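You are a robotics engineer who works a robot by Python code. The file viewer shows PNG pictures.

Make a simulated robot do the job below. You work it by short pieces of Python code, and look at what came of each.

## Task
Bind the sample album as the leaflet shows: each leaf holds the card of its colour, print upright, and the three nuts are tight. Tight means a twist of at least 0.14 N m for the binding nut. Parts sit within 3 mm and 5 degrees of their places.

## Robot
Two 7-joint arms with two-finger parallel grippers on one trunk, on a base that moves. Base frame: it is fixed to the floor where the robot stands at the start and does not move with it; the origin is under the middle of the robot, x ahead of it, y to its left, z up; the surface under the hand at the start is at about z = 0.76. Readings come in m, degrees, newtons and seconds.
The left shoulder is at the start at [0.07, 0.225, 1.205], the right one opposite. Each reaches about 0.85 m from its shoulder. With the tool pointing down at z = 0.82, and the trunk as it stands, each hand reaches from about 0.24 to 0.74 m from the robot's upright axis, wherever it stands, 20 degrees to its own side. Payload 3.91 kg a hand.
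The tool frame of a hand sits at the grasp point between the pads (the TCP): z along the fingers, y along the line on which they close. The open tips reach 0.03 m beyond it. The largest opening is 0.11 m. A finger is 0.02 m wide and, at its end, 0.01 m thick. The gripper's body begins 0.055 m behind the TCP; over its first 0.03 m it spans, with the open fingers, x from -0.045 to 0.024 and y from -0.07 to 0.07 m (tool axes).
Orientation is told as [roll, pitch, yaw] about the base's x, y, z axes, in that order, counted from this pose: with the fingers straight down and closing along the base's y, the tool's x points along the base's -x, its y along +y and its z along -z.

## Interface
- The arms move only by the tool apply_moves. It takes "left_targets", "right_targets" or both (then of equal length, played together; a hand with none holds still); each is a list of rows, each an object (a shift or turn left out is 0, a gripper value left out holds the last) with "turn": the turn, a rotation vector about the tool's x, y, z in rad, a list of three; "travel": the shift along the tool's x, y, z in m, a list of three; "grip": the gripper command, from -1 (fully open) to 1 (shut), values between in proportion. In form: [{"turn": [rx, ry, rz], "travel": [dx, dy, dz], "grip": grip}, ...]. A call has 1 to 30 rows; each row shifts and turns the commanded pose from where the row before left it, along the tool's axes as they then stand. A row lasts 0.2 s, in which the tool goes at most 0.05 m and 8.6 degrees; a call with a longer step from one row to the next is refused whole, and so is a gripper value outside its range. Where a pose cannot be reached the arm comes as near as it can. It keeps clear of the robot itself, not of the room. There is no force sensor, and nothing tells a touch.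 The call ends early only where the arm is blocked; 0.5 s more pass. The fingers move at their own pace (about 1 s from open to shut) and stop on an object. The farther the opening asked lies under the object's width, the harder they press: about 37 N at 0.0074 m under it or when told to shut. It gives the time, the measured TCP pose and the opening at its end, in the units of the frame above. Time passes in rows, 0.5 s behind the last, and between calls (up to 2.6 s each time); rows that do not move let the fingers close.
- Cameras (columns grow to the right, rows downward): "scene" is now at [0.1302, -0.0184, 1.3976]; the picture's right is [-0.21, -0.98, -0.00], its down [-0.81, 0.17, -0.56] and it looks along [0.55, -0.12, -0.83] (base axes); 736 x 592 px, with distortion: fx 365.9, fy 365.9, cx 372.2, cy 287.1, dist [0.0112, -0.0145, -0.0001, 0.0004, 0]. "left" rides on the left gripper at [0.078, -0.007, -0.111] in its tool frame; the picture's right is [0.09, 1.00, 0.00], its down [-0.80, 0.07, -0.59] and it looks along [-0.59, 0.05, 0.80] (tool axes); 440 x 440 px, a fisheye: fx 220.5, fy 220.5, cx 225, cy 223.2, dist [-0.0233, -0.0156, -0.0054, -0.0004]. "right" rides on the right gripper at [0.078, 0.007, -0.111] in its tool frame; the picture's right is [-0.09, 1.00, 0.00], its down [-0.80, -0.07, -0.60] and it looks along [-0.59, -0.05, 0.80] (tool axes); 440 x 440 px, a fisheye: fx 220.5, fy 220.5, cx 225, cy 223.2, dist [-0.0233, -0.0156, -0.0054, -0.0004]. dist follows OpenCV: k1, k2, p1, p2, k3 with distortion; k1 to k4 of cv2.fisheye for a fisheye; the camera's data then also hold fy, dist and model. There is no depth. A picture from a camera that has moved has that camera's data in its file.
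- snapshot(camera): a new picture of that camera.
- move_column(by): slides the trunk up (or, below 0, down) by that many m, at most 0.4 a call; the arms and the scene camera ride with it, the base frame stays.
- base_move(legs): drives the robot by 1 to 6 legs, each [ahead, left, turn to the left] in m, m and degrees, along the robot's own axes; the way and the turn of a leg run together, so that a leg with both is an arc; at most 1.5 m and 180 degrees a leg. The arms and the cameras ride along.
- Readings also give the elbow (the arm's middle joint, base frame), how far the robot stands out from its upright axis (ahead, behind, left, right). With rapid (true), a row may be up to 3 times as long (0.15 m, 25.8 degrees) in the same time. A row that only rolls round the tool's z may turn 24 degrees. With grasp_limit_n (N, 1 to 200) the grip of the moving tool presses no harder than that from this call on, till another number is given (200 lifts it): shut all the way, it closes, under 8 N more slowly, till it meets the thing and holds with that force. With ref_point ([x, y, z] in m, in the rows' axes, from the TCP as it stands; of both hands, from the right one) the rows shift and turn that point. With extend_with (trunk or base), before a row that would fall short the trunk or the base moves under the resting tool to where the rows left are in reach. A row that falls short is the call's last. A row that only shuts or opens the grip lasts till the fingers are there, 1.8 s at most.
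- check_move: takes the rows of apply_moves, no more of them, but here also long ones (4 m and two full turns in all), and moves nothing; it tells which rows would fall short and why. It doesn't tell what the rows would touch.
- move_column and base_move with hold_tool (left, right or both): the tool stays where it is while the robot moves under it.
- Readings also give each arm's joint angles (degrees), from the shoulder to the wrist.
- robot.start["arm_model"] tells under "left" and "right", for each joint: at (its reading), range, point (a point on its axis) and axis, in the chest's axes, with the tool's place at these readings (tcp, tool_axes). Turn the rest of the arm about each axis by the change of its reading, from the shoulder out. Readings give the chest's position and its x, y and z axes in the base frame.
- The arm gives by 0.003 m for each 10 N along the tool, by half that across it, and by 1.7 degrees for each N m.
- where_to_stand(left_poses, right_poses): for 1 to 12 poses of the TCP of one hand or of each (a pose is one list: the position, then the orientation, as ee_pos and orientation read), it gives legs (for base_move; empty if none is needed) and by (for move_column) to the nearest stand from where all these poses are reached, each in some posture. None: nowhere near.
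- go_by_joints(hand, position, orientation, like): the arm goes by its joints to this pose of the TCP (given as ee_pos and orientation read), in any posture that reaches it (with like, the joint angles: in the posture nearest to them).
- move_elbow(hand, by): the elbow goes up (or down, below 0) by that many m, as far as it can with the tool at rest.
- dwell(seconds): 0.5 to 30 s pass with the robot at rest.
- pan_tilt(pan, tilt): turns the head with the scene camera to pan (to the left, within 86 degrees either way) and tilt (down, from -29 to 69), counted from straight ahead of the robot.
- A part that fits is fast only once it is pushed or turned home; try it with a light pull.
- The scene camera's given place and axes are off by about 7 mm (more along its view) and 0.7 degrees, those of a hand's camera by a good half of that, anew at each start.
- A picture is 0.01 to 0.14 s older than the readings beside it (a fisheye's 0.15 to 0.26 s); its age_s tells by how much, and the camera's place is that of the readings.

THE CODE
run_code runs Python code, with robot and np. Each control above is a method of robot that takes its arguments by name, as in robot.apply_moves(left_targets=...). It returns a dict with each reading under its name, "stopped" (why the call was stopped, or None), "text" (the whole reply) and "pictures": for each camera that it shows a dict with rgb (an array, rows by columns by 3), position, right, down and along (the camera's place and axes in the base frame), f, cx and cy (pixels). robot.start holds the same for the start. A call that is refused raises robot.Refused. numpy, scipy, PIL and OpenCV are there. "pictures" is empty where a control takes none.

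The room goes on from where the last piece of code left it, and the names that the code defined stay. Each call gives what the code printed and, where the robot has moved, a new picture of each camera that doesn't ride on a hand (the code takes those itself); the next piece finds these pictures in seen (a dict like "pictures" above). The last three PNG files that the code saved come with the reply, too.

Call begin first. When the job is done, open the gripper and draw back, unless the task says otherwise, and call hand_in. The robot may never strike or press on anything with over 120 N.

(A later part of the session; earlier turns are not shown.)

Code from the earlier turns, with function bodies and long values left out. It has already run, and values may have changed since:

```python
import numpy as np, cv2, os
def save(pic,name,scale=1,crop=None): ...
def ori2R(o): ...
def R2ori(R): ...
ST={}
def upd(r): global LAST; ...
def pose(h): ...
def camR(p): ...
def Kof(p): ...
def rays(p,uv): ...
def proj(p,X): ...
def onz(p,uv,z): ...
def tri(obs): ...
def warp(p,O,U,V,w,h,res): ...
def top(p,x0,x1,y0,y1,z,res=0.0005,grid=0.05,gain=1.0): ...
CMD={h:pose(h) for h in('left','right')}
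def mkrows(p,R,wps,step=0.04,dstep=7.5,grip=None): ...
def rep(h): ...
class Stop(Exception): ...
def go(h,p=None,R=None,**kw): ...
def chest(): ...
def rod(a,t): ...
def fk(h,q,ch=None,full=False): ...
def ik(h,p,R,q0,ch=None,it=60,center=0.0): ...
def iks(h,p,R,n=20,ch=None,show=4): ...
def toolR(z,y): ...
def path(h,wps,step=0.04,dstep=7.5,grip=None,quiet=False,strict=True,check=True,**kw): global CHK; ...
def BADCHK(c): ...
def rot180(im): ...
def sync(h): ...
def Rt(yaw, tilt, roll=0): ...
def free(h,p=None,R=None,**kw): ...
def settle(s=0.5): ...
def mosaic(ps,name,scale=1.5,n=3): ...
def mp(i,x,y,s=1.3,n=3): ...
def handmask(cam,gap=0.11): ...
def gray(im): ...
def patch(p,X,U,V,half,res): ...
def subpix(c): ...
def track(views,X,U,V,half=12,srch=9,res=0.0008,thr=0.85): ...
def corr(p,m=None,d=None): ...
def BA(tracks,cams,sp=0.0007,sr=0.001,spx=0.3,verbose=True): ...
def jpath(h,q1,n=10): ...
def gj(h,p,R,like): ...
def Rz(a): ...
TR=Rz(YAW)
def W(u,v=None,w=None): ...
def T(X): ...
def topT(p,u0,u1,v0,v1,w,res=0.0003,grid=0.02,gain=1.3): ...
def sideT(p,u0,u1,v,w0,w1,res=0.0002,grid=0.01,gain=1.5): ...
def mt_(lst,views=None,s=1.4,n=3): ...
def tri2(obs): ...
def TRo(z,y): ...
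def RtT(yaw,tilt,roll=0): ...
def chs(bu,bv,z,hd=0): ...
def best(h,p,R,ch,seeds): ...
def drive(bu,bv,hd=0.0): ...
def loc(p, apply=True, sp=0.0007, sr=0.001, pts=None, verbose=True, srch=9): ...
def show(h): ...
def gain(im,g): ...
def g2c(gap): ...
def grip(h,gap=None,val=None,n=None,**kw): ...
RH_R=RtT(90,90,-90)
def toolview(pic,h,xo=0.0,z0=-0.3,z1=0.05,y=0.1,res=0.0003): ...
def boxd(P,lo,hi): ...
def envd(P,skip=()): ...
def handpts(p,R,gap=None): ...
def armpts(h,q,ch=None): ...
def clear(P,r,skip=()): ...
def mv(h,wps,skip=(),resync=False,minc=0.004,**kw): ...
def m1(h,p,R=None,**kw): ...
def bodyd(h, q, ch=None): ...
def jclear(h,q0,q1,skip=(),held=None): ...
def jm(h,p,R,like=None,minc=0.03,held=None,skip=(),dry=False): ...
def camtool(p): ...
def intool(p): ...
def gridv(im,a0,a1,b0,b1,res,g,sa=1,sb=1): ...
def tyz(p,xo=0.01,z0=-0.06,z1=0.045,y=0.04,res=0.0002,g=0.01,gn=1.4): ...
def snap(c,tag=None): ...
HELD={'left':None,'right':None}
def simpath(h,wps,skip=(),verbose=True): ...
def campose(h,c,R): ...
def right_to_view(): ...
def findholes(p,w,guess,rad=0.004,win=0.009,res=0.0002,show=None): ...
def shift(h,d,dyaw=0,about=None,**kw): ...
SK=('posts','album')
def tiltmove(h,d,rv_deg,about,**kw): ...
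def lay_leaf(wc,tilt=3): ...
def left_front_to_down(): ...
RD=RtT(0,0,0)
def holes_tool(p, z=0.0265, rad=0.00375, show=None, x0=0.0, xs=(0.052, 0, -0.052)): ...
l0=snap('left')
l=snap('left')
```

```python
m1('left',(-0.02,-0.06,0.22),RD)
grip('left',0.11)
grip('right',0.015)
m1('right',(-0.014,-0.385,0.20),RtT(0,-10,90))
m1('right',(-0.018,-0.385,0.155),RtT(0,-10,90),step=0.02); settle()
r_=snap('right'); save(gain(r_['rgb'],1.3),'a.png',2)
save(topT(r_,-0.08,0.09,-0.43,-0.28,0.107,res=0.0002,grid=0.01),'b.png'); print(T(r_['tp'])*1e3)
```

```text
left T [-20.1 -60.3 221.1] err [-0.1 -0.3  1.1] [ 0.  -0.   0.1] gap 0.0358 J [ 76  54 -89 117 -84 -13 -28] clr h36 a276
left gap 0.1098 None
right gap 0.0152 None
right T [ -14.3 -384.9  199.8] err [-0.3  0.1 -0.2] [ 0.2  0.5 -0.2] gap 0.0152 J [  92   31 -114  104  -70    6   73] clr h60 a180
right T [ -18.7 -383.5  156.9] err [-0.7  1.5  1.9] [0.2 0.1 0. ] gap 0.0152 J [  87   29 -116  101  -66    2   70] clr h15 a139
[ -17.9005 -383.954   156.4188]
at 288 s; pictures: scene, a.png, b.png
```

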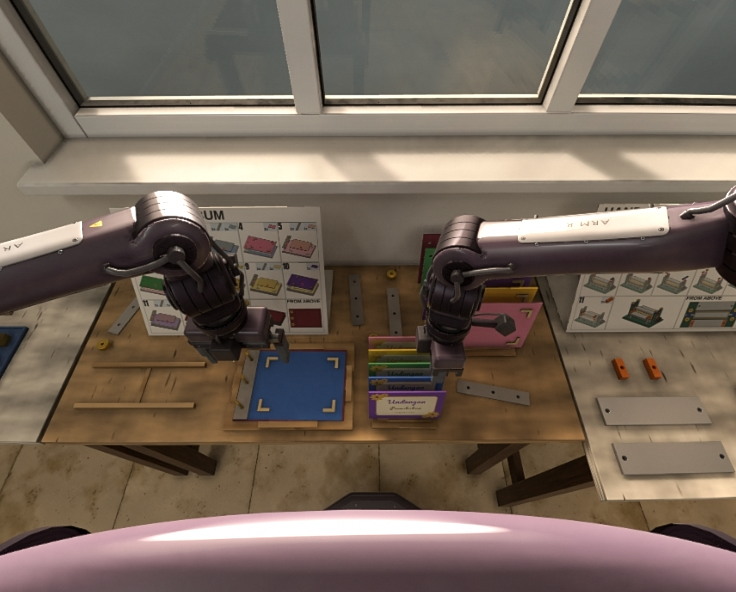

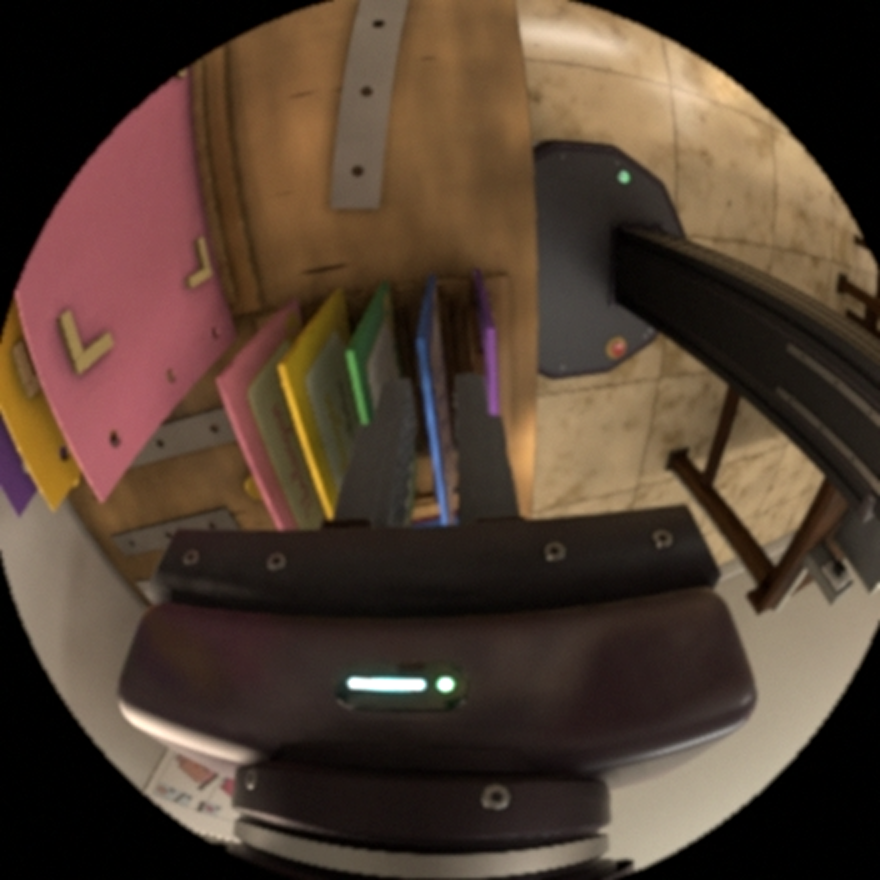

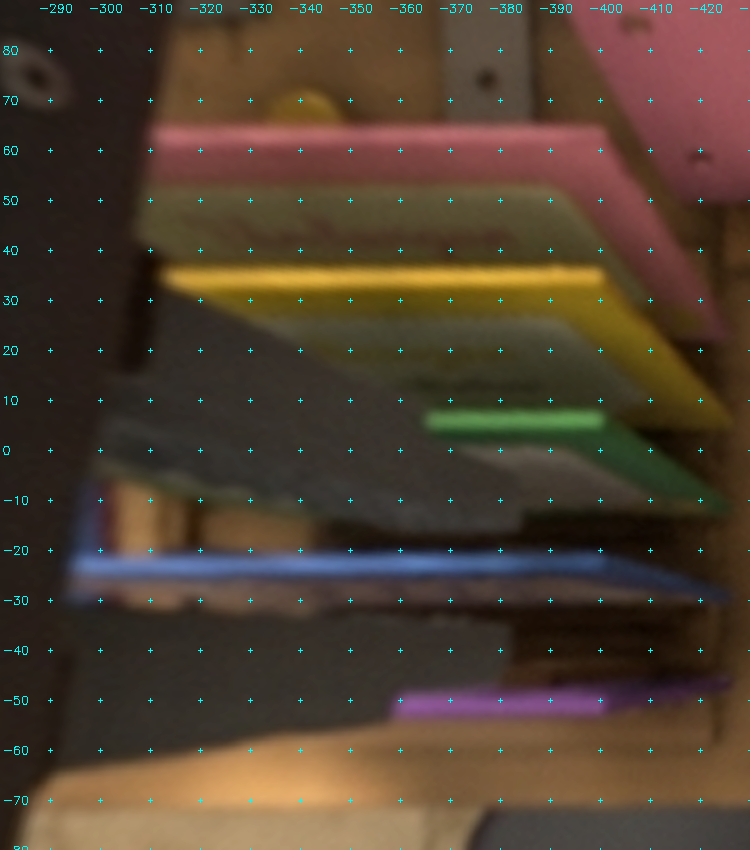

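```python
CARDP=np.array([(x,0,z) for x in np.linspace(-.128,.018,5) for z in np.linspace(.015,.118,3)])
def pick_card(ut,wt=0.109):
    a=np.radians(9); d=np.array([np.sin(a),0,np.cos(a)]); top=np.array([ut-0.0012,-0.385,wt]); R=RtT(0,-9,90)
    m1('right',top+d*0.045,R,step=0.02,skip=('cards',))
    m1('right',top+d*0.015,R,step=0.01,skip=('cards',))
    grip('right',val=1,n=3)
    m1('right',top+d*0.03,R,step=0.005,skip=('cards',))
    m1('right',top+d*0.14-[0.004,0,0],RtT(0,-7,90),step=0.015,skip=('cards',))
    HELD['right']=CARDP
pick_card(-0.0228)
s=snap('scene'); save(s,'b.png',3,(340,220,560,440))
```

```text
right T [ -15.5 -385.3  154.3] err [ 1.4 -0.3  0.9] [ 0.2  0.2 -0.1] gap 0.0152 J [  87   30 -116  101  -66    1   71] clr h46 a138
right T [ -20.5 -383.1  122.6] err [ 1.1  1.9 -1.2] [0.1 0.3 0. ] gap 0.0152 J [  83   28 -118   98  -63   -2   69] clr h29 a112
right gap 0.002 None
right T [ -18.8 -384.1  138.1] err [ 0.5  0.9 -0.5] [-0.   0.4  0.1] gap 0.002 J [  85   29 -117   99  -65    0   70] clr h35 a124
right T [  -8.1 -385.2  247. ] err [-2.  -0.2 -0.3] [0.1 0.1 0.1] gap 0.002 J [ 101   32 -114  110  -72    9   76] clr h49 a229
at 294 s; pictures: scene, b.png
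```

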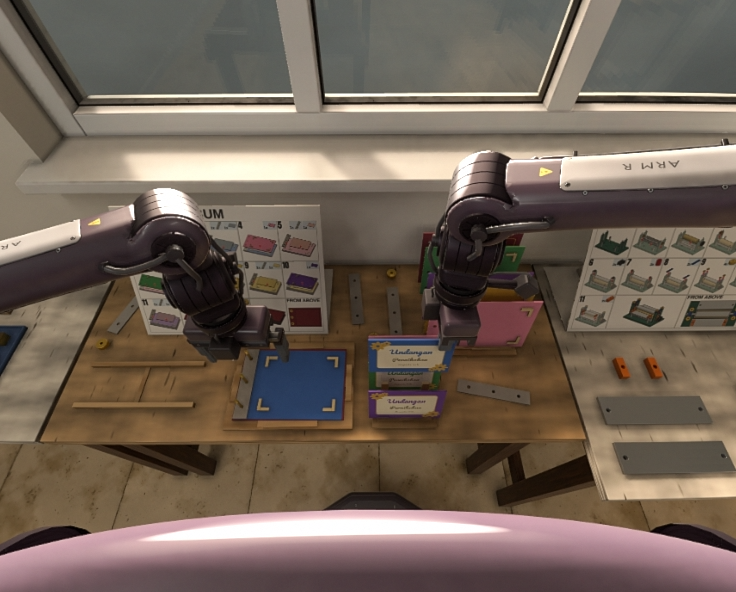

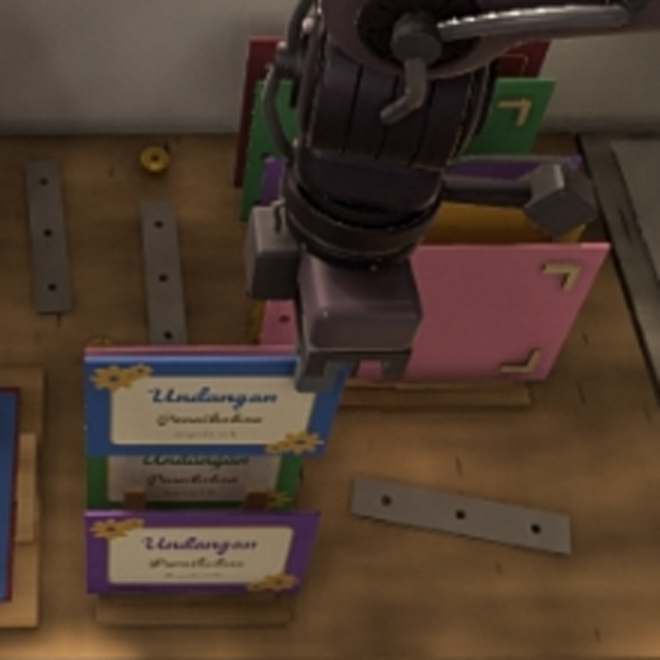

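```python
def card_to_pass():
    mv('right',[(W(-0.03,-0.36,0.255),RtT(90,45,-90)),(W(-0.03,-0.33,0.20),RH_R)],step=0.025,dstep=6,minc=0.015)
    mv('left',[(W(0.025,-0.12,0.27),RD),(W(0.025,-0.264,0.262),RD)],step=0.03); settle()
card_to_pass()
l=snap('left'); save(l,'a.png',2); print(T(l['tp'])*1e3)
save(topT(l,-0.06,0.11,-0.35,-0.19,0.2015,res=0.00015,grid=0.01),'b.png')
```

```text
right T [ -30.1 -331.   201.6] err [-0.1 -1.   1.6] [ 0.1  0.1 -0.2] gap 0.002 J [  46   57 -100   96    9   50  135] clr h22 a61
left T [  27.1 -264.4  261.6] err [ 2.1 -0.4 -0.4] [-0.2  0.3  0. ] gap 0.1098 J [ 101   12 -110   97  -71    9   -6] clr h102 a247
[  26.4708 -264.5915  261.4468]
at 303 s; pictures: scene, a.png, b.png
```

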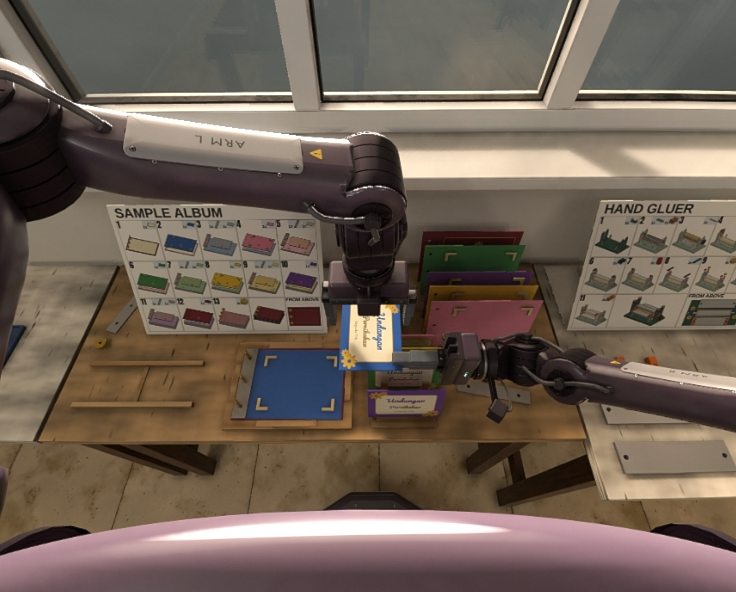

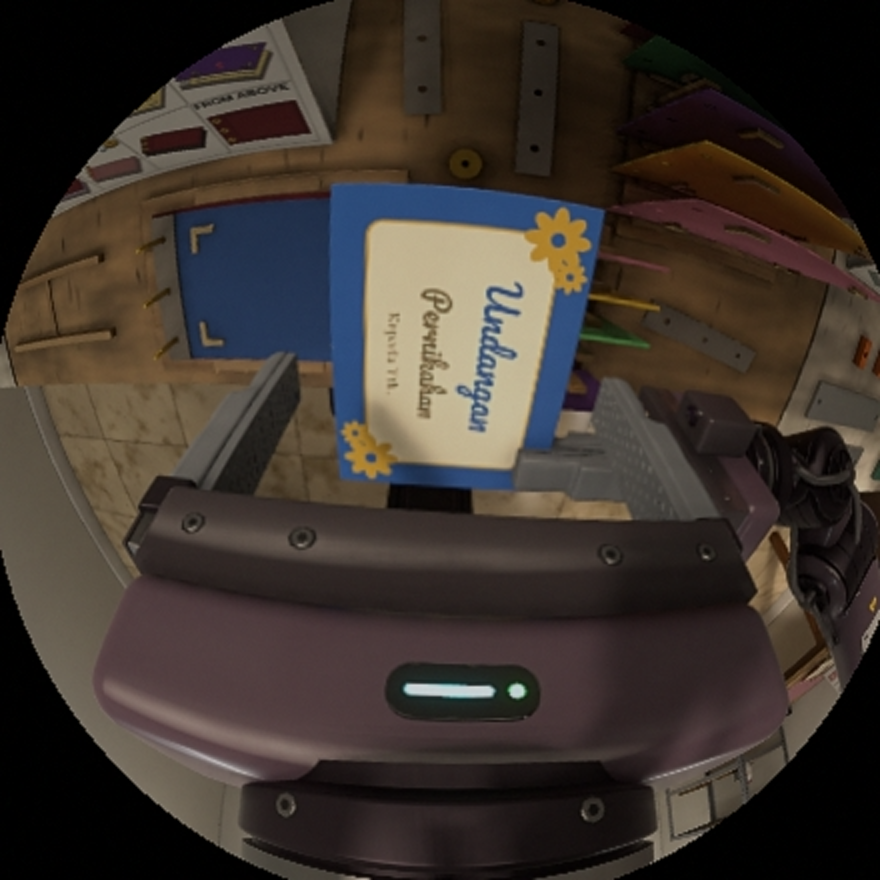

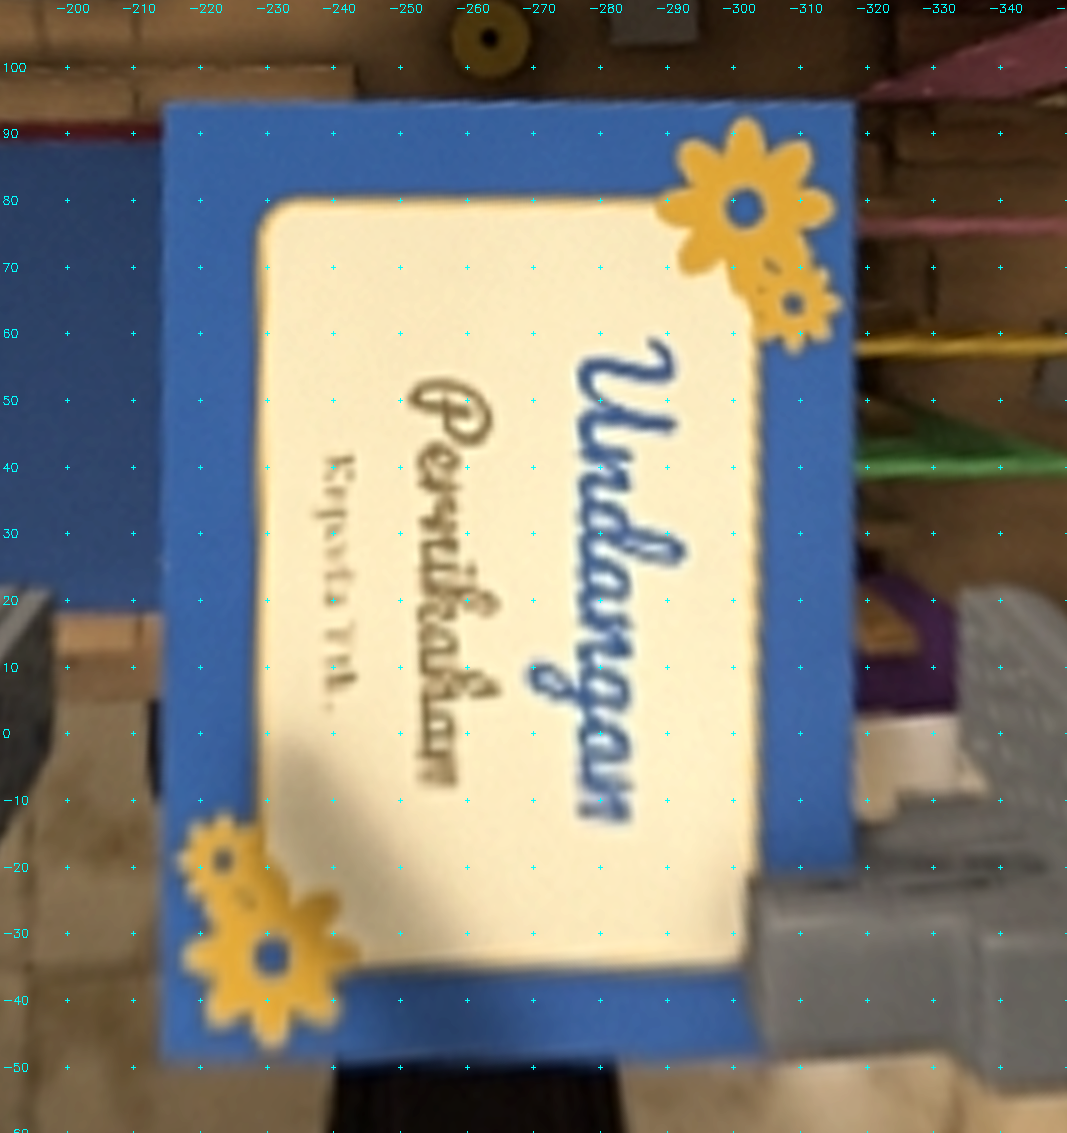

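```python
cv=[l]
for p in [(0.025,-0.225,0.262),(0.025,-0.30,0.262),(-0.02,-0.266,0.262),(0.023,-0.266,0.245)]:
    m1('left',p,RD); settle(); cv.append(snap('left'))
tk=[]
for g in [(0.079,-0.3017),(-0.0336,-0.2307),(0.055,-0.284),(0.048,-0.257),(0.076,-0.232),(0.008,-0.275)]:
    X=W(g[0],g[1],0.2015); ob=track(cv,X,TR[:,0],TR[:,1],half=14,srch=8,res=0.0005)
    if len(ob)>1: X,e=tri(ob); print(np.round(T(X)*1e3,2),len(ob),np.abs(e).max()); tk.append((X,ob))
def edge(p,w,a,b,half=0.003,res=0.0001,sign=None):
    # subpixel offset of a straight edge near the segment a-b (u,v); returns point on the edge at the segment's middle
    a=np.array(a,float);b=np.array(b,float); L=np.linalg.norm(b-a); t=(b-a)/L; n=np.array([-t[1],t[0]])
    im=warp(p,W(*(a-n*half),w),TR@np.r_[n,0],TR@np.r_[t,0],2*half+res,L,res).astype(np.float32)
    pr=cv2.GaussianBlur(im.mean(0)[None],(0,0),2)[0]; g=np.linalg.norm(np.gradient(pr,axis=0),axis=1)
    i=g[3:-3].argmax()+3; lo=i; hi=i
    while lo>0 and g[lo-1]>0.4*g[i]: lo-=1
    while hi<len(g)-1 and g[hi+1]>0.4*g[i]: hi+=1
    ww=g[lo:hi+1]-0.4*g[i]; c=(ww*np.arange(lo,hi+1)).sum()/ww.sum()
    return (a+b)/2+n*(c*res-half)
wz=np.mean([T(t[0])[2] for t in tk]); print('w',wz)
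for p in cv:
    e=[edge(p,wz,(0.03,-0.214),(0.06,-0.214)),edge(p,wz,(0.063,-0.318),(0.074,-0.318)),edge(p,wz,(0.095,-0.25),(0.095,-0.28)),edge(p,wz,(-0.049,-0.245),(-0.049,-0.28))]
    print(np.round(np.array([e[0][1],e[1][1],e[0][1]-e[1][1],e[2][0],e[3][0],e[2][0]-e[3][0]])*1e3,2),np.round(T(p['tp'])*1e3-T(p['cmd'][0])*1e3,1))
```

```text
left T [  25.5 -225.5  260. ] err [ 0.5 -0.5 -2. ] [-0.2  0.3  0. ] gap 0.1098 J [ 102   19 -111  102  -71    7   -8] clr h114 a246
left T [  26.6 -303.1  261.4] err [ 1.6 -3.1 -0.6] [-0.1  0.3  0. ] gap 0.1098 J [ 103    5 -111   92  -69   12   -3] clr h88 a247
left T [ -18.1 -266.9  261.3] err [ 1.9 -0.9 -0.7] [-0.2  0.3  0. ] gap 0.1098 J [ 104   12 -111  107  -69    8    3] clr h99 a274
left T [  24.5 -266.   244.2] err [ 1.5  0.  -0.8] [-0.1 -0.1  0. ] gap 0.1098 J [ 102   10 -114   97  -67    9   -4] clr h90 a241
[  79.01 -301.31  201.  ] 5 0.7
[ -33.72 -230.56  201.63] 2 0.2
[  55.04 -283.51  201.26] 5 0.7
[  47.97 -256.5   201.15] 5 0.7
[  75.99 -231.47  200.93] 5 0.6
[   7.37 -275.04  201.13] 5 0.6
w 0.20118418157805387
[-214.16 -318.25  104.1    94.93  -49.45  144.39] [ 1.5 -0.6 -0.6]
[-214.25 -317.97  103.72   94.62  -49.38  144.  ] [ 0.6 -0.1 -0.9]
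[-214.89 -318.83  103.93   94.52  -49.72  144.25] [ 1.1 -1.1 -0. ]
[-214.76 -318.39  103.63   94.99  -48.78  143.77] [ 2.1 -0.9  0. ]
[-215.08 -318.99  103.91   94.75  -49.44  144.19] [ 1.  -0.4  0.5]
at 311 s; pictures: scene
```

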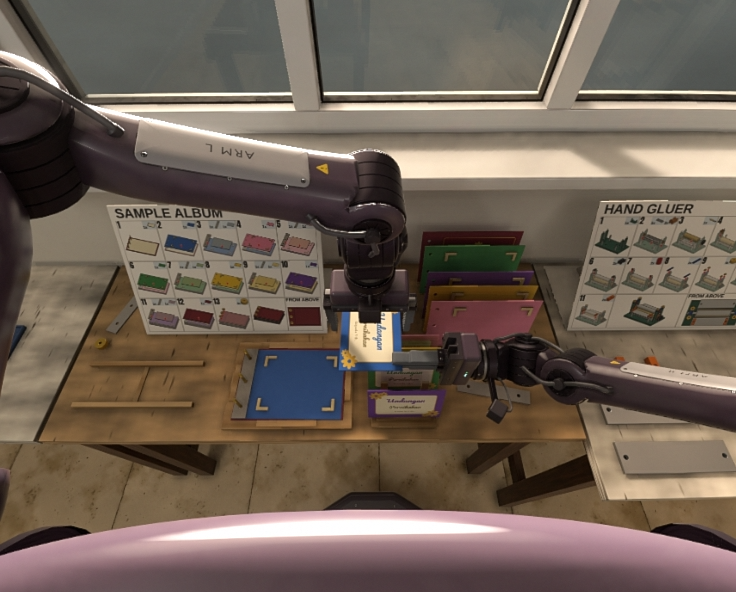

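```python
def pseudo(p):
    q=intool(p); Q=TR@np.diag([1.,-1,-1]); o=W(0,0,0.1)
    q['position']=o+Q@q['position']; q['right'],q['down'],q['along']=(Q@camR(q)).T
    return q   # u = tool x, v = -tool y, w = 0.1 - tool z
def card_tool(p,z,x0=0.0,y0=0.0,show=None):
    q=pseudo(p)
    for it in range(3):
        w=0.1-z; hf=0.005 if it==0 else 0.003
        l1=edge(q,w,(x0+0.05,y0+0.052),(x0+0.066,y0+0.052),hf); l2=edge(q,w,(x0+0.018,y0+0.052),(x0+0.034,y0+0.052),hf)
        r1=edge(q,w,(x0+0.05,y0-0.052),(x0+0.066,y0-0.052),hf); r2=edge(q,w,(x0+0.018,y0-0.052),(x0+0.034,y0-0.052),hf)
        f1=edge(q,w,(x0+0.072,y0+0.045),(x0+0.072,y0+0.02),hf); f2=edge(q,w,(x0+0.072,y0-0.005),(x0+0.072,y0-0.028),hf)
        wd=(l1[1]-r1[1]+l2[1]-r2[1])/2; dist=T(q['position'])[2]-w
        yaw=np.degrees(np.arctan2(-(f1[0]-f2[0]),f1[1]-f2[1])); yaw2=np.degrees(np.arctan2((l1[1]+r1[1]-l2[1]-r2[1])/2,0.032))
        xc=(f1[0]+f2[0])/2+np.radians(yaw)*((f1[1]+f2[1])/2-y0)-0.072; yc=(l1[1]+r1[1]+l2[1]+r2[1])/4-np.radians((yaw+yaw2)/2)*0.042
        x0,y0=xc,yc; z+=dist*(0.104/wd-1)
    print('card in tool: x %.2f v %.2f ztop %.2f yaw %.2f %.2f widths %.2f %.2f'%(xc*1e3,yc*1e3,z*1e3,yaw,yaw2,(l1[1]-r1[1])*1e3,(l2[1]-r2[1])*1e3))
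    if show: save(topT(q,-0.08,0.09,-0.07,0.07,0.1-z,res=0.0002,grid=0.01),show)
    return xc,yc,z,(yaw+yaw2)/2
xc,yc,z,yw=card_tool(cv[-1],0.044)
shift('left',(xc,yc,0.0),dyaw=yw*0.0)
shift('left',(0,0,-(z-0.0262)),step=0.004); settle()
l=snap('left'); card_tool(l,0.0262,show='b.png'); save(l,'a.png',2)
r_=snap('right'); save(r_,'c.png',2)
```

```text
card in tool: x -1.43 v -0.55 ztop 44.72 yaw -0.08 -0.17 widths 103.93 104.07
left T [  22.8 -267.5  244.2] err [ 1.2 -1.  -0.8] [-0.1 -0.1  0. ] gap 0.1098 J [ 102   10 -114   98  -67    8   -4] clr h90 a243
left T [  23.8 -267.7  226.4] err [ 2.2 -1.2 -0.1] [-0.1 -0.1  0. ] gap 0.1098 J [ 100   10 -115   96  -66    7   -4] clr h79 a232
card in tool: x 0.03 v 1.14 ztop 25.21 yaw -0.10 -0.21 widths 103.92 104.07
at 313 s; pictures: scene, b.png, a.png, c.png
```

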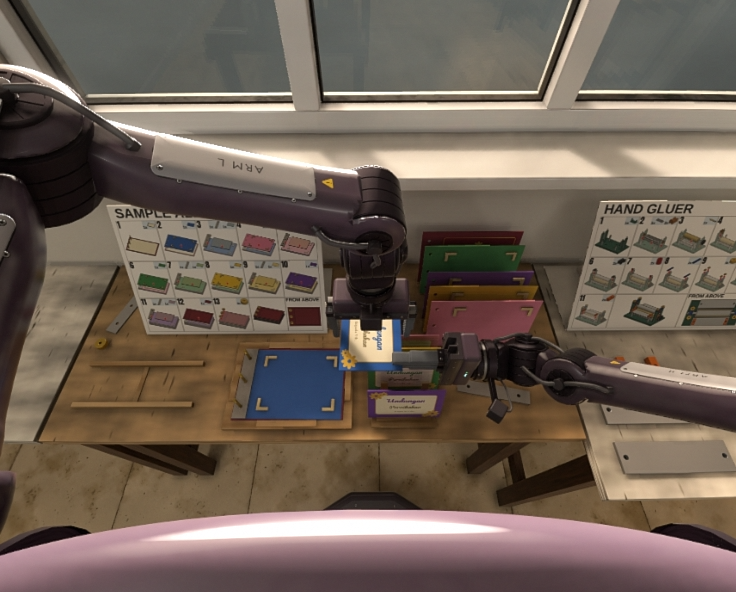

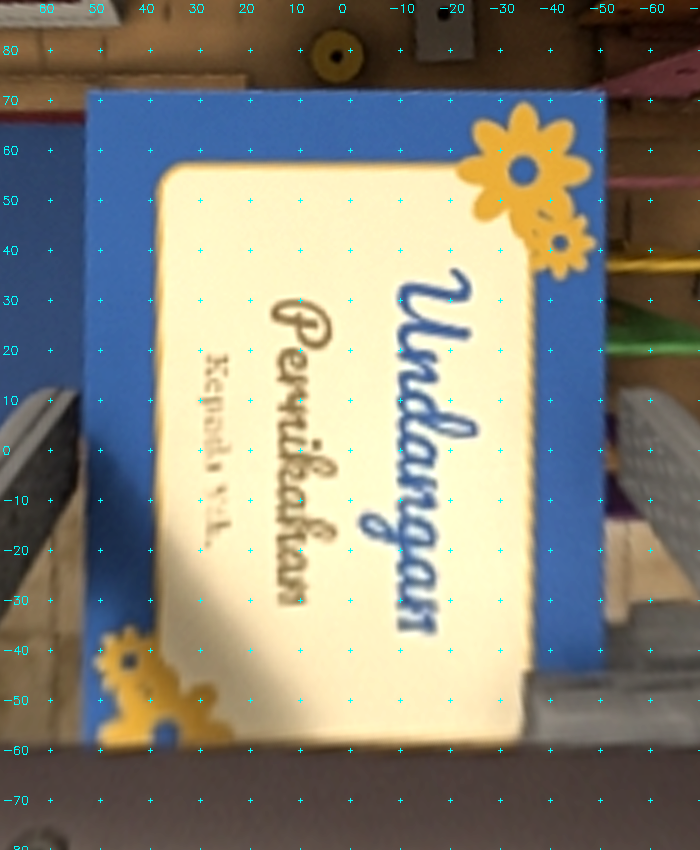

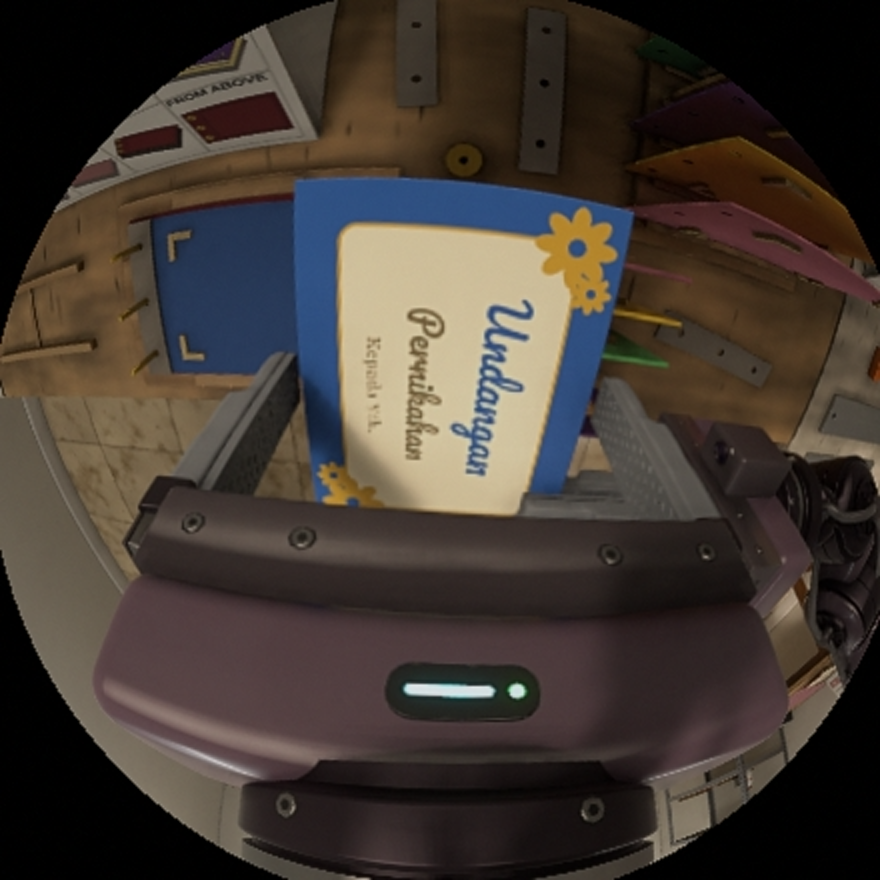

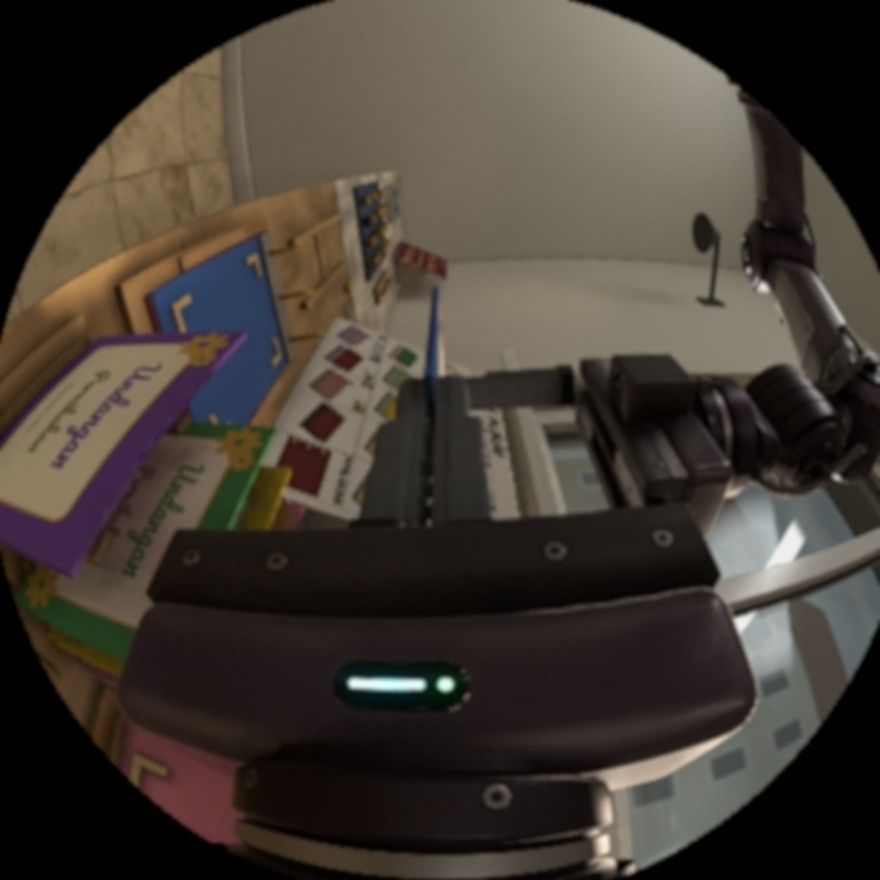

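```python
shift('left',(0,0.001,0.0008)); settle()
l=snap('left'); card_tool(l,0.0262)
grip('left',val=1,n=5,grasp_limit_n=18)
l=snap('left'); card_tool(l,0.0262)
grip('right',0.02,n=2); HELD['right']=None
m1('right',(-0.03,-0.40,0.20),RH_R,step=0.015)
l=snap('left'); card_tool(l,0.0262,show='b.png'); save(l,'a.png',2)
```

```text
left T [  22.7 -266.9  226.7] err [ 1.1 -1.4 -0.6] [-0.1 -0.1 -0.1] gap 0.1098 J [ 100   10 -115   96  -66    7   -4] clr h80 a233
card in tool: x 0.96 v 0.12 ztop 25.70 yaw -0.14 -0.26 widths 103.95 104.05
left gap 0.1031 None
card in tool: x 0.69 v 0.06 ztop 26.29 yaw -0.12 -0.22 widths 103.99 104.01
right gap 0.0199 None
right T [ -31.  -398.9  198.5] err [-1.   1.1 -1.5] [0.2 0.2 0.3] gap 0.0199 J [ 46  63 -99  93   8  60 135] clr h29 a58
card in tool: x 0.69 v 0.06 ztop 26.27 yaw -0.11 -0.23 widths 103.98 104.02
at 319 s; pictures: scene, b.png, a.png
```

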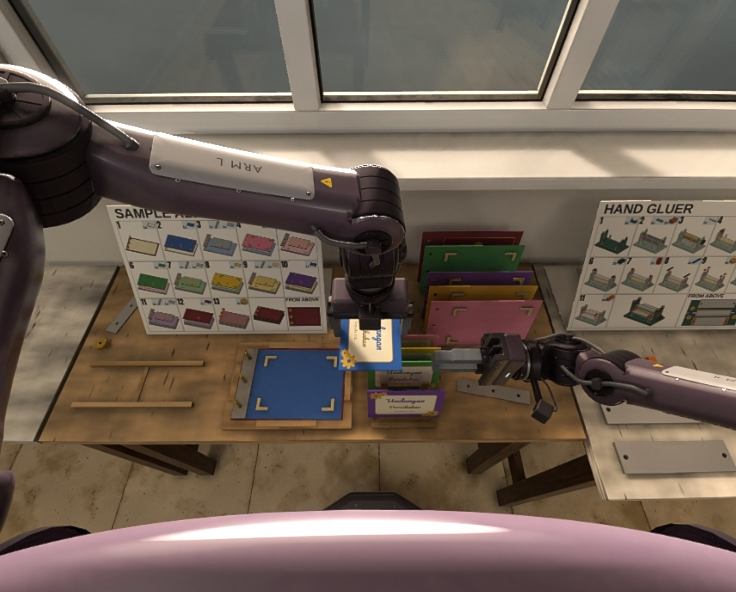

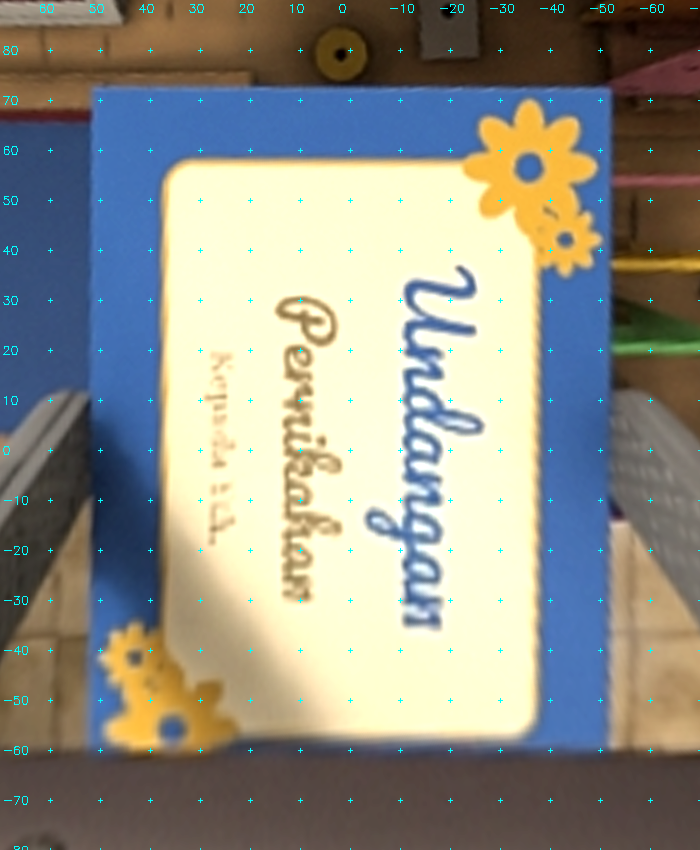

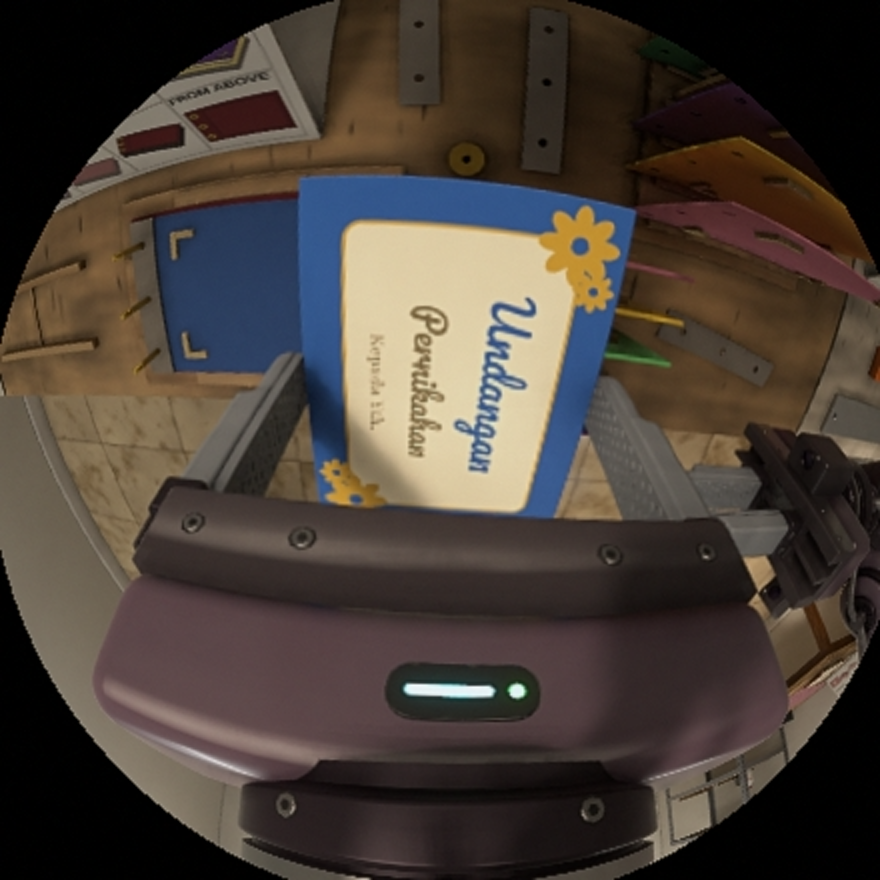

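```python
CARDL=np.array([(x,y,0.03) for x in(-.072,0,.072) for y in(-.052,0,.052)]); HELD['left']=CARDL
RC=RtT(89.7,0,0)
mv('left',[(W(0.0,-0.115,0.17),RtT(70,0,0)),(W(-0.0013,-0.1135,0.10),RC)],step=0.025,dstep=6,minc=0.01)
m1('left',(-0.0013,-0.1135,0.0525),RC,step=0.012,skip=SK); settle()
l=snap('left'); card_tool(l,0.0262); save(l,'a.png',2); print(T(l['tp'])*1e3)
save(topT(pseudo(l),0.0,0.1,-0.08,0.08,0.1-0.0335,res=0.00015,grid=0.01),'b.png')
```

```text
left T [  -1.4 -113.4   99.3] err [-0.1  0.1 -0.7] [0.  0.2 0.1] gap 0.1031 J [  81   35 -117  100  -59  -13   62] clr h39 a174
left T [  -1.  -113.9   51. ] err [ 0.3 -0.4 -1.5] [0.  0.2 0. ] gap 0.1031 J [  76   32 -120   93  -53  -14   58] clr h22 a138
card in tool: x 1.33 v 1.12 ztop 20.81 yaw -2.46 0.12 widths 107.85 100.23
[  -1.02   -113.6541   51.057 ]
at 324 s; pictures: scene, a.png, b.png
```

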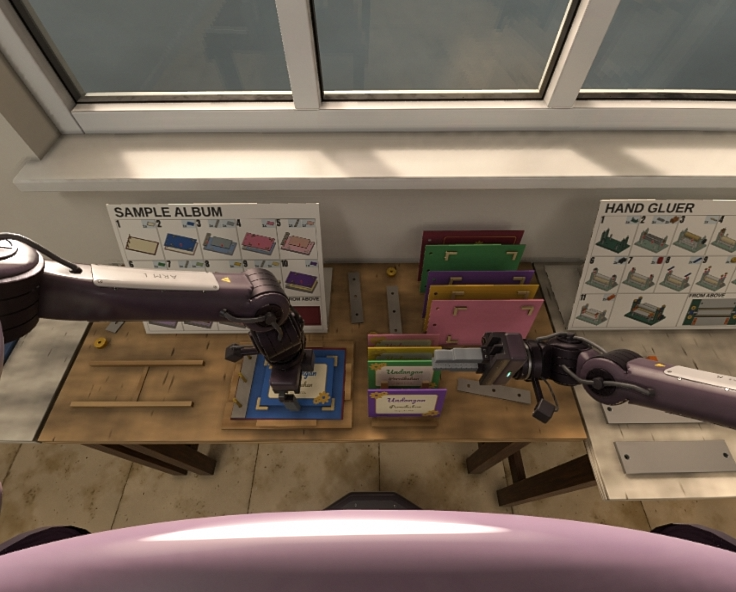

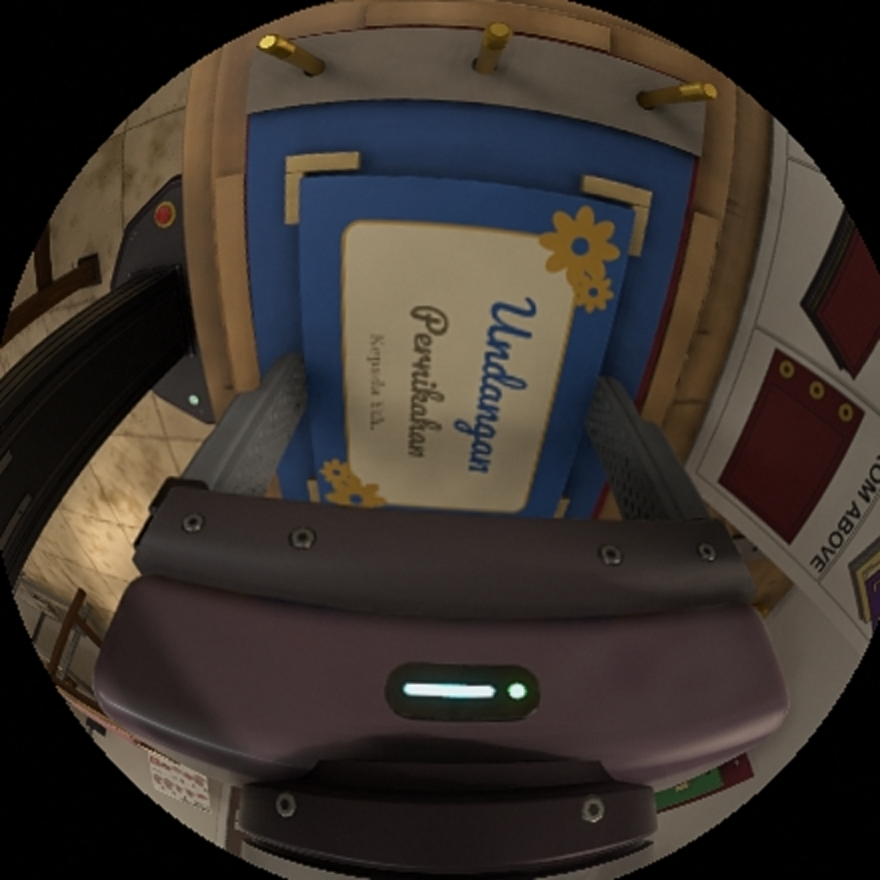

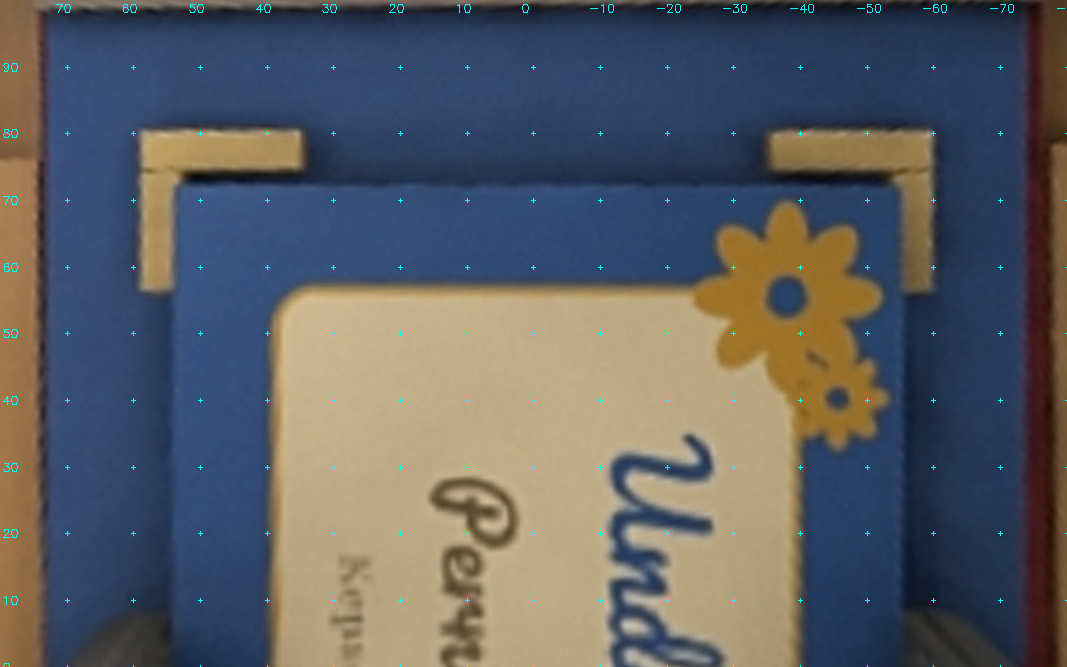

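```python
def brackets_tool(p,z,show=None,W0=0.1185):
    q=pseudo(p); y0=0; x0=0.080
    for it in range(3):
        w=0.1-z; hf=0.003 if it==0 else 0.002
        l=edge(q,w,(x0-0.020,y0+W0/2),(x0-0.003,y0+W0/2),hf); r=edge(q,w,(x0-0.020,y0-W0/2),(x0-0.003,y0-W0/2),hf)
        f1=edge(q,w,(x0,y0+0.056),(x0,y0+0.038),hf); f2=edge(q,w,(x0,y0-0.056),(x0,y0-0.038),hf)
        wd=l[1]-r[1]; y0=(l[1]+r[1])/2; x0=(f1[0]+f2[0])/2; yaw=np.degrees(np.arctan2(-(f1[0]-f2[0]),0.094))
        z+=(T(q['position'])[2]-w)*(W0/wd-1)
    xc=x0-(W0/2+0.02); yc=y0-np.radians(yaw)*0.068
    print('pocket in tool: x %.2f v %.2f (at brackets %.2f) ztop %.2f yaw %.2f'%(xc*1e3,yc*1e3,y0*1e3,z*1e3,yaw))
    if show: save(topT(q,0.0,0.1,-0.08,0.08,0.1-z,res=0.00015,grid=0.01),show)
    return xc,yc,z,yaw
brackets_tool(l,0.0325)
shift('left',(0.0005,0.0005,0),skip=SK)
shift('left',(0,0,-0.0057),step=0.0015,skip=SK); settle()
l=snap('left'); brackets_tool(l,0.027,show='b.png'); print(T(l['tp'])*1e3)
```

```text
pocket in tool: x 1.25 v -0.43 (at brackets -0.45) ztop 33.17 yaw -0.02
left T [  -0.5 -113.2   50.7] err [ 0.3 -0.2 -1.8] [-0.1  0.2  0. ] gap 0.1031 J [  76   32 -120   92  -53  -14   58] clr h23 a139
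left T [  -0.8 -113.3   47.3] err [-0.  -0.3  0.5] [ 0.1 -0.1 -0.1] gap 0.1031 J [  75   32 -120   92  -52  -14   58] clr h17 a136
pocket in tool: x 0.95 v 1.74 (at brackets 1.62) ztop 29.95 yaw -0.10
[  -0.683  -113.2226   47.484 ]
at 326 s; pictures: scene, b.png
```

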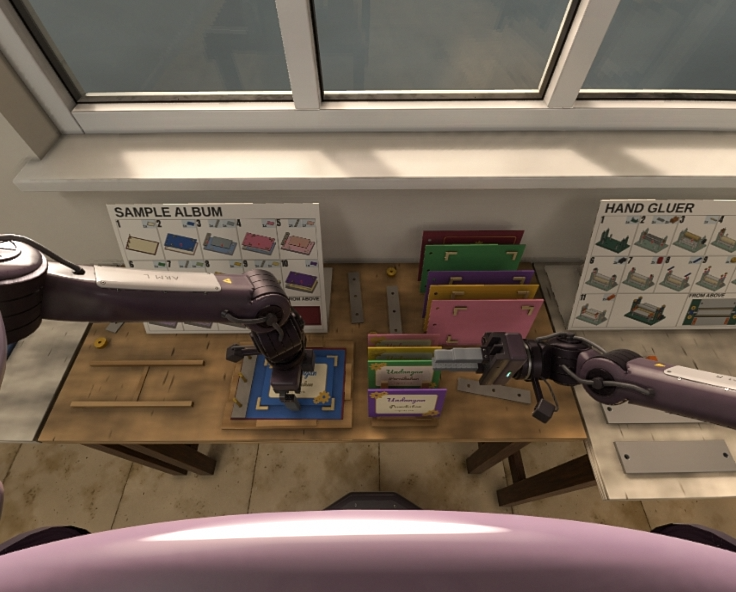

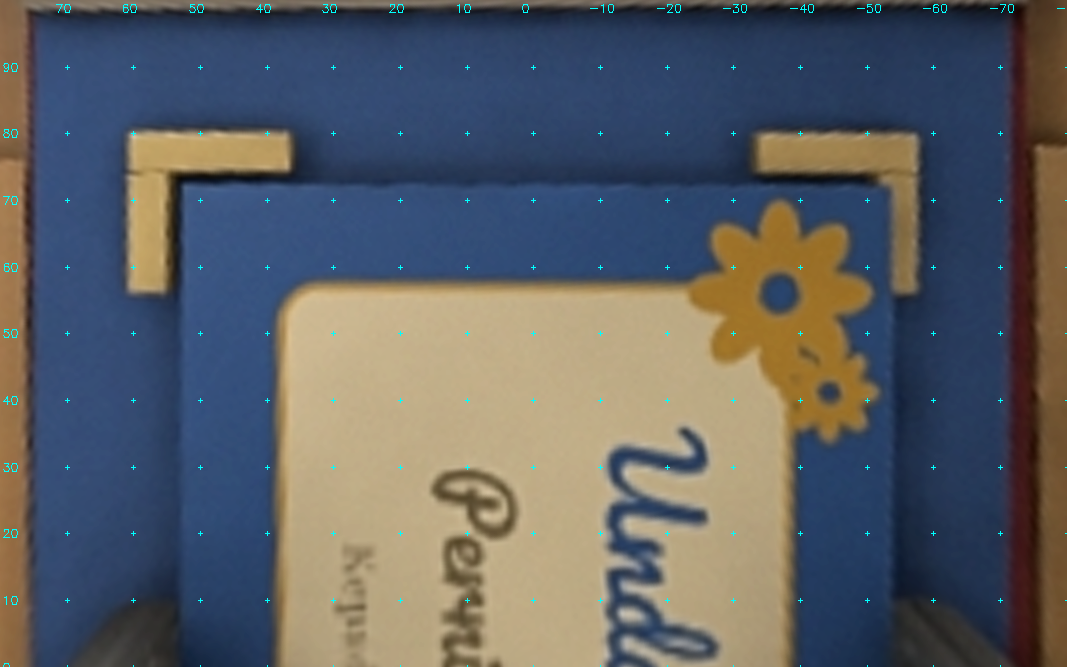

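```python
def stepm(d):
    shift('left',np.array(d)*1e-3,step=0.002,skip=SK); settle()
    l=snap('left'); r=brackets_tool(l,zz[0]-d[2]*-1e-3); zz[0]=r[2]; print('   est',np.round(T(l['tp'])*1e3,1),'cmd',np.round(T(CMD['left'][0])*1e3,1),'chest',np.round(T(ST['chest position'])*1e3,1)); return l,r
zz=[0.03]
l,r=stepm((0,0,4))
l,r=stepm((-1.2,0,0))
l,r=stepm((0,0,0))
```

```text
left T [   0.1 -113.5   49.3] err [ 0.9 -0.5 -1.5] [-0.1  0.1 -0.1] gap 0.1031 J [  76   32 -120   92  -53  -14   58] clr h21 a138
pocket in tool: x 1.34 v 1.33 (at brackets 1.28) ztop 32.02 yaw -0.04
   est [  -0.4 -113.1   49.9] cmd [  -0.8 -113.    50.8] chest [-405.  -270.8  562.5]
left T [  -1.5 -112.7   50.3] err [ 0.5  0.3 -0.5] [-0.   0.  -0.1] gap 0.1031 J [  76   32 -120   92  -53  -14   58] clr h21 a138
pocket in tool: x 0.70 v 0.16 (at brackets 0.11) ztop 32.34 yaw -0.04
   est [  -1.  -112.5   50.4] cmd [  -2.  -113.    50.8] chest [-405.  -270.8  562.5]
left T [  -1.4 -112.7   50.4] err [ 0.6  0.3 -0.4] [ 0.   0.1 -0.1] gap 0.1031 J [  76   32 -120   92  -53  -14   58] clr h21 a138
pocket in tool: x 0.91 v 0.21 (at brackets 0.19) ztop 32.33 yaw -0.02
   est [  -1.1 -112.6   50.4] cmd [  -2.  -113.    50.8] chest [-405.  -270.8  562.5]
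at 329 s; pictures: scene
```

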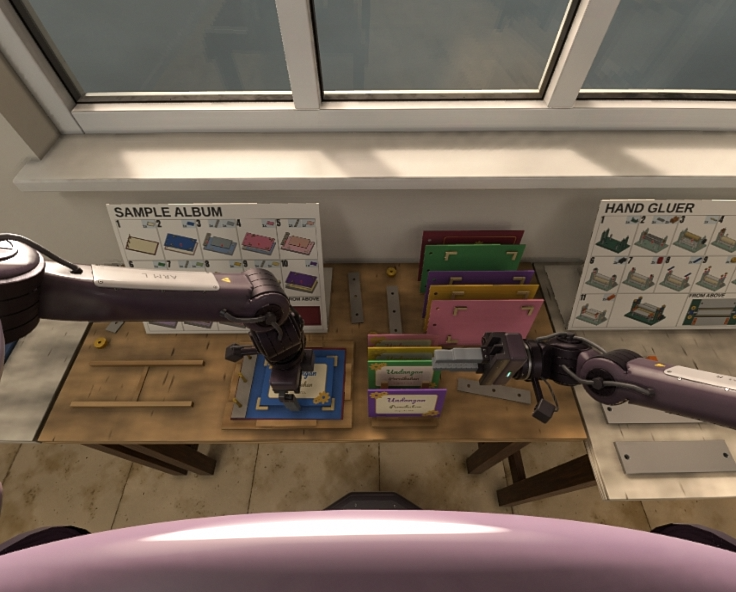

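```python
def stepm(d,show=None):
    shift('left',np.array(d)*1e-3,step=0.002,skip=SK); settle()
    l=snap('left'); r=brackets_tool(l,zz[0]+d[2]*1e-3,show=show); zz[0]=r[2]; return l,r
l,r=stepm((0,0,-1.8))
if abs(r[1])<0.0008:
    l,r=stepm((-r[1]*1e3*0.5,0,-3.2),show='b.png')
```

```text
left T [  -1.1 -114.1   48.7] err [ 0.9 -1.1 -0.3] [ 0.   0.1 -0.1] gap 0.1031 J [  75   32 -120   92  -53  -14   58] clr h19 a136
pocket in tool: x 1.06 v -0.05 (at brackets -0.07) ztop 30.32 yaw -0.02
left T [  -0.7 -114.4   46.9] err [ 1.2 -1.4  1.1] [-0.4 -0.1 -0.1] gap 0.1031 J [  75   32 -120   92  -52  -14   58] clr h16 a136
pocket in tool: x 0.90 v 0.20 (at brackets 0.18) ztop 28.36 yaw -0.01
at 332 s; pictures: scene, b.png
```

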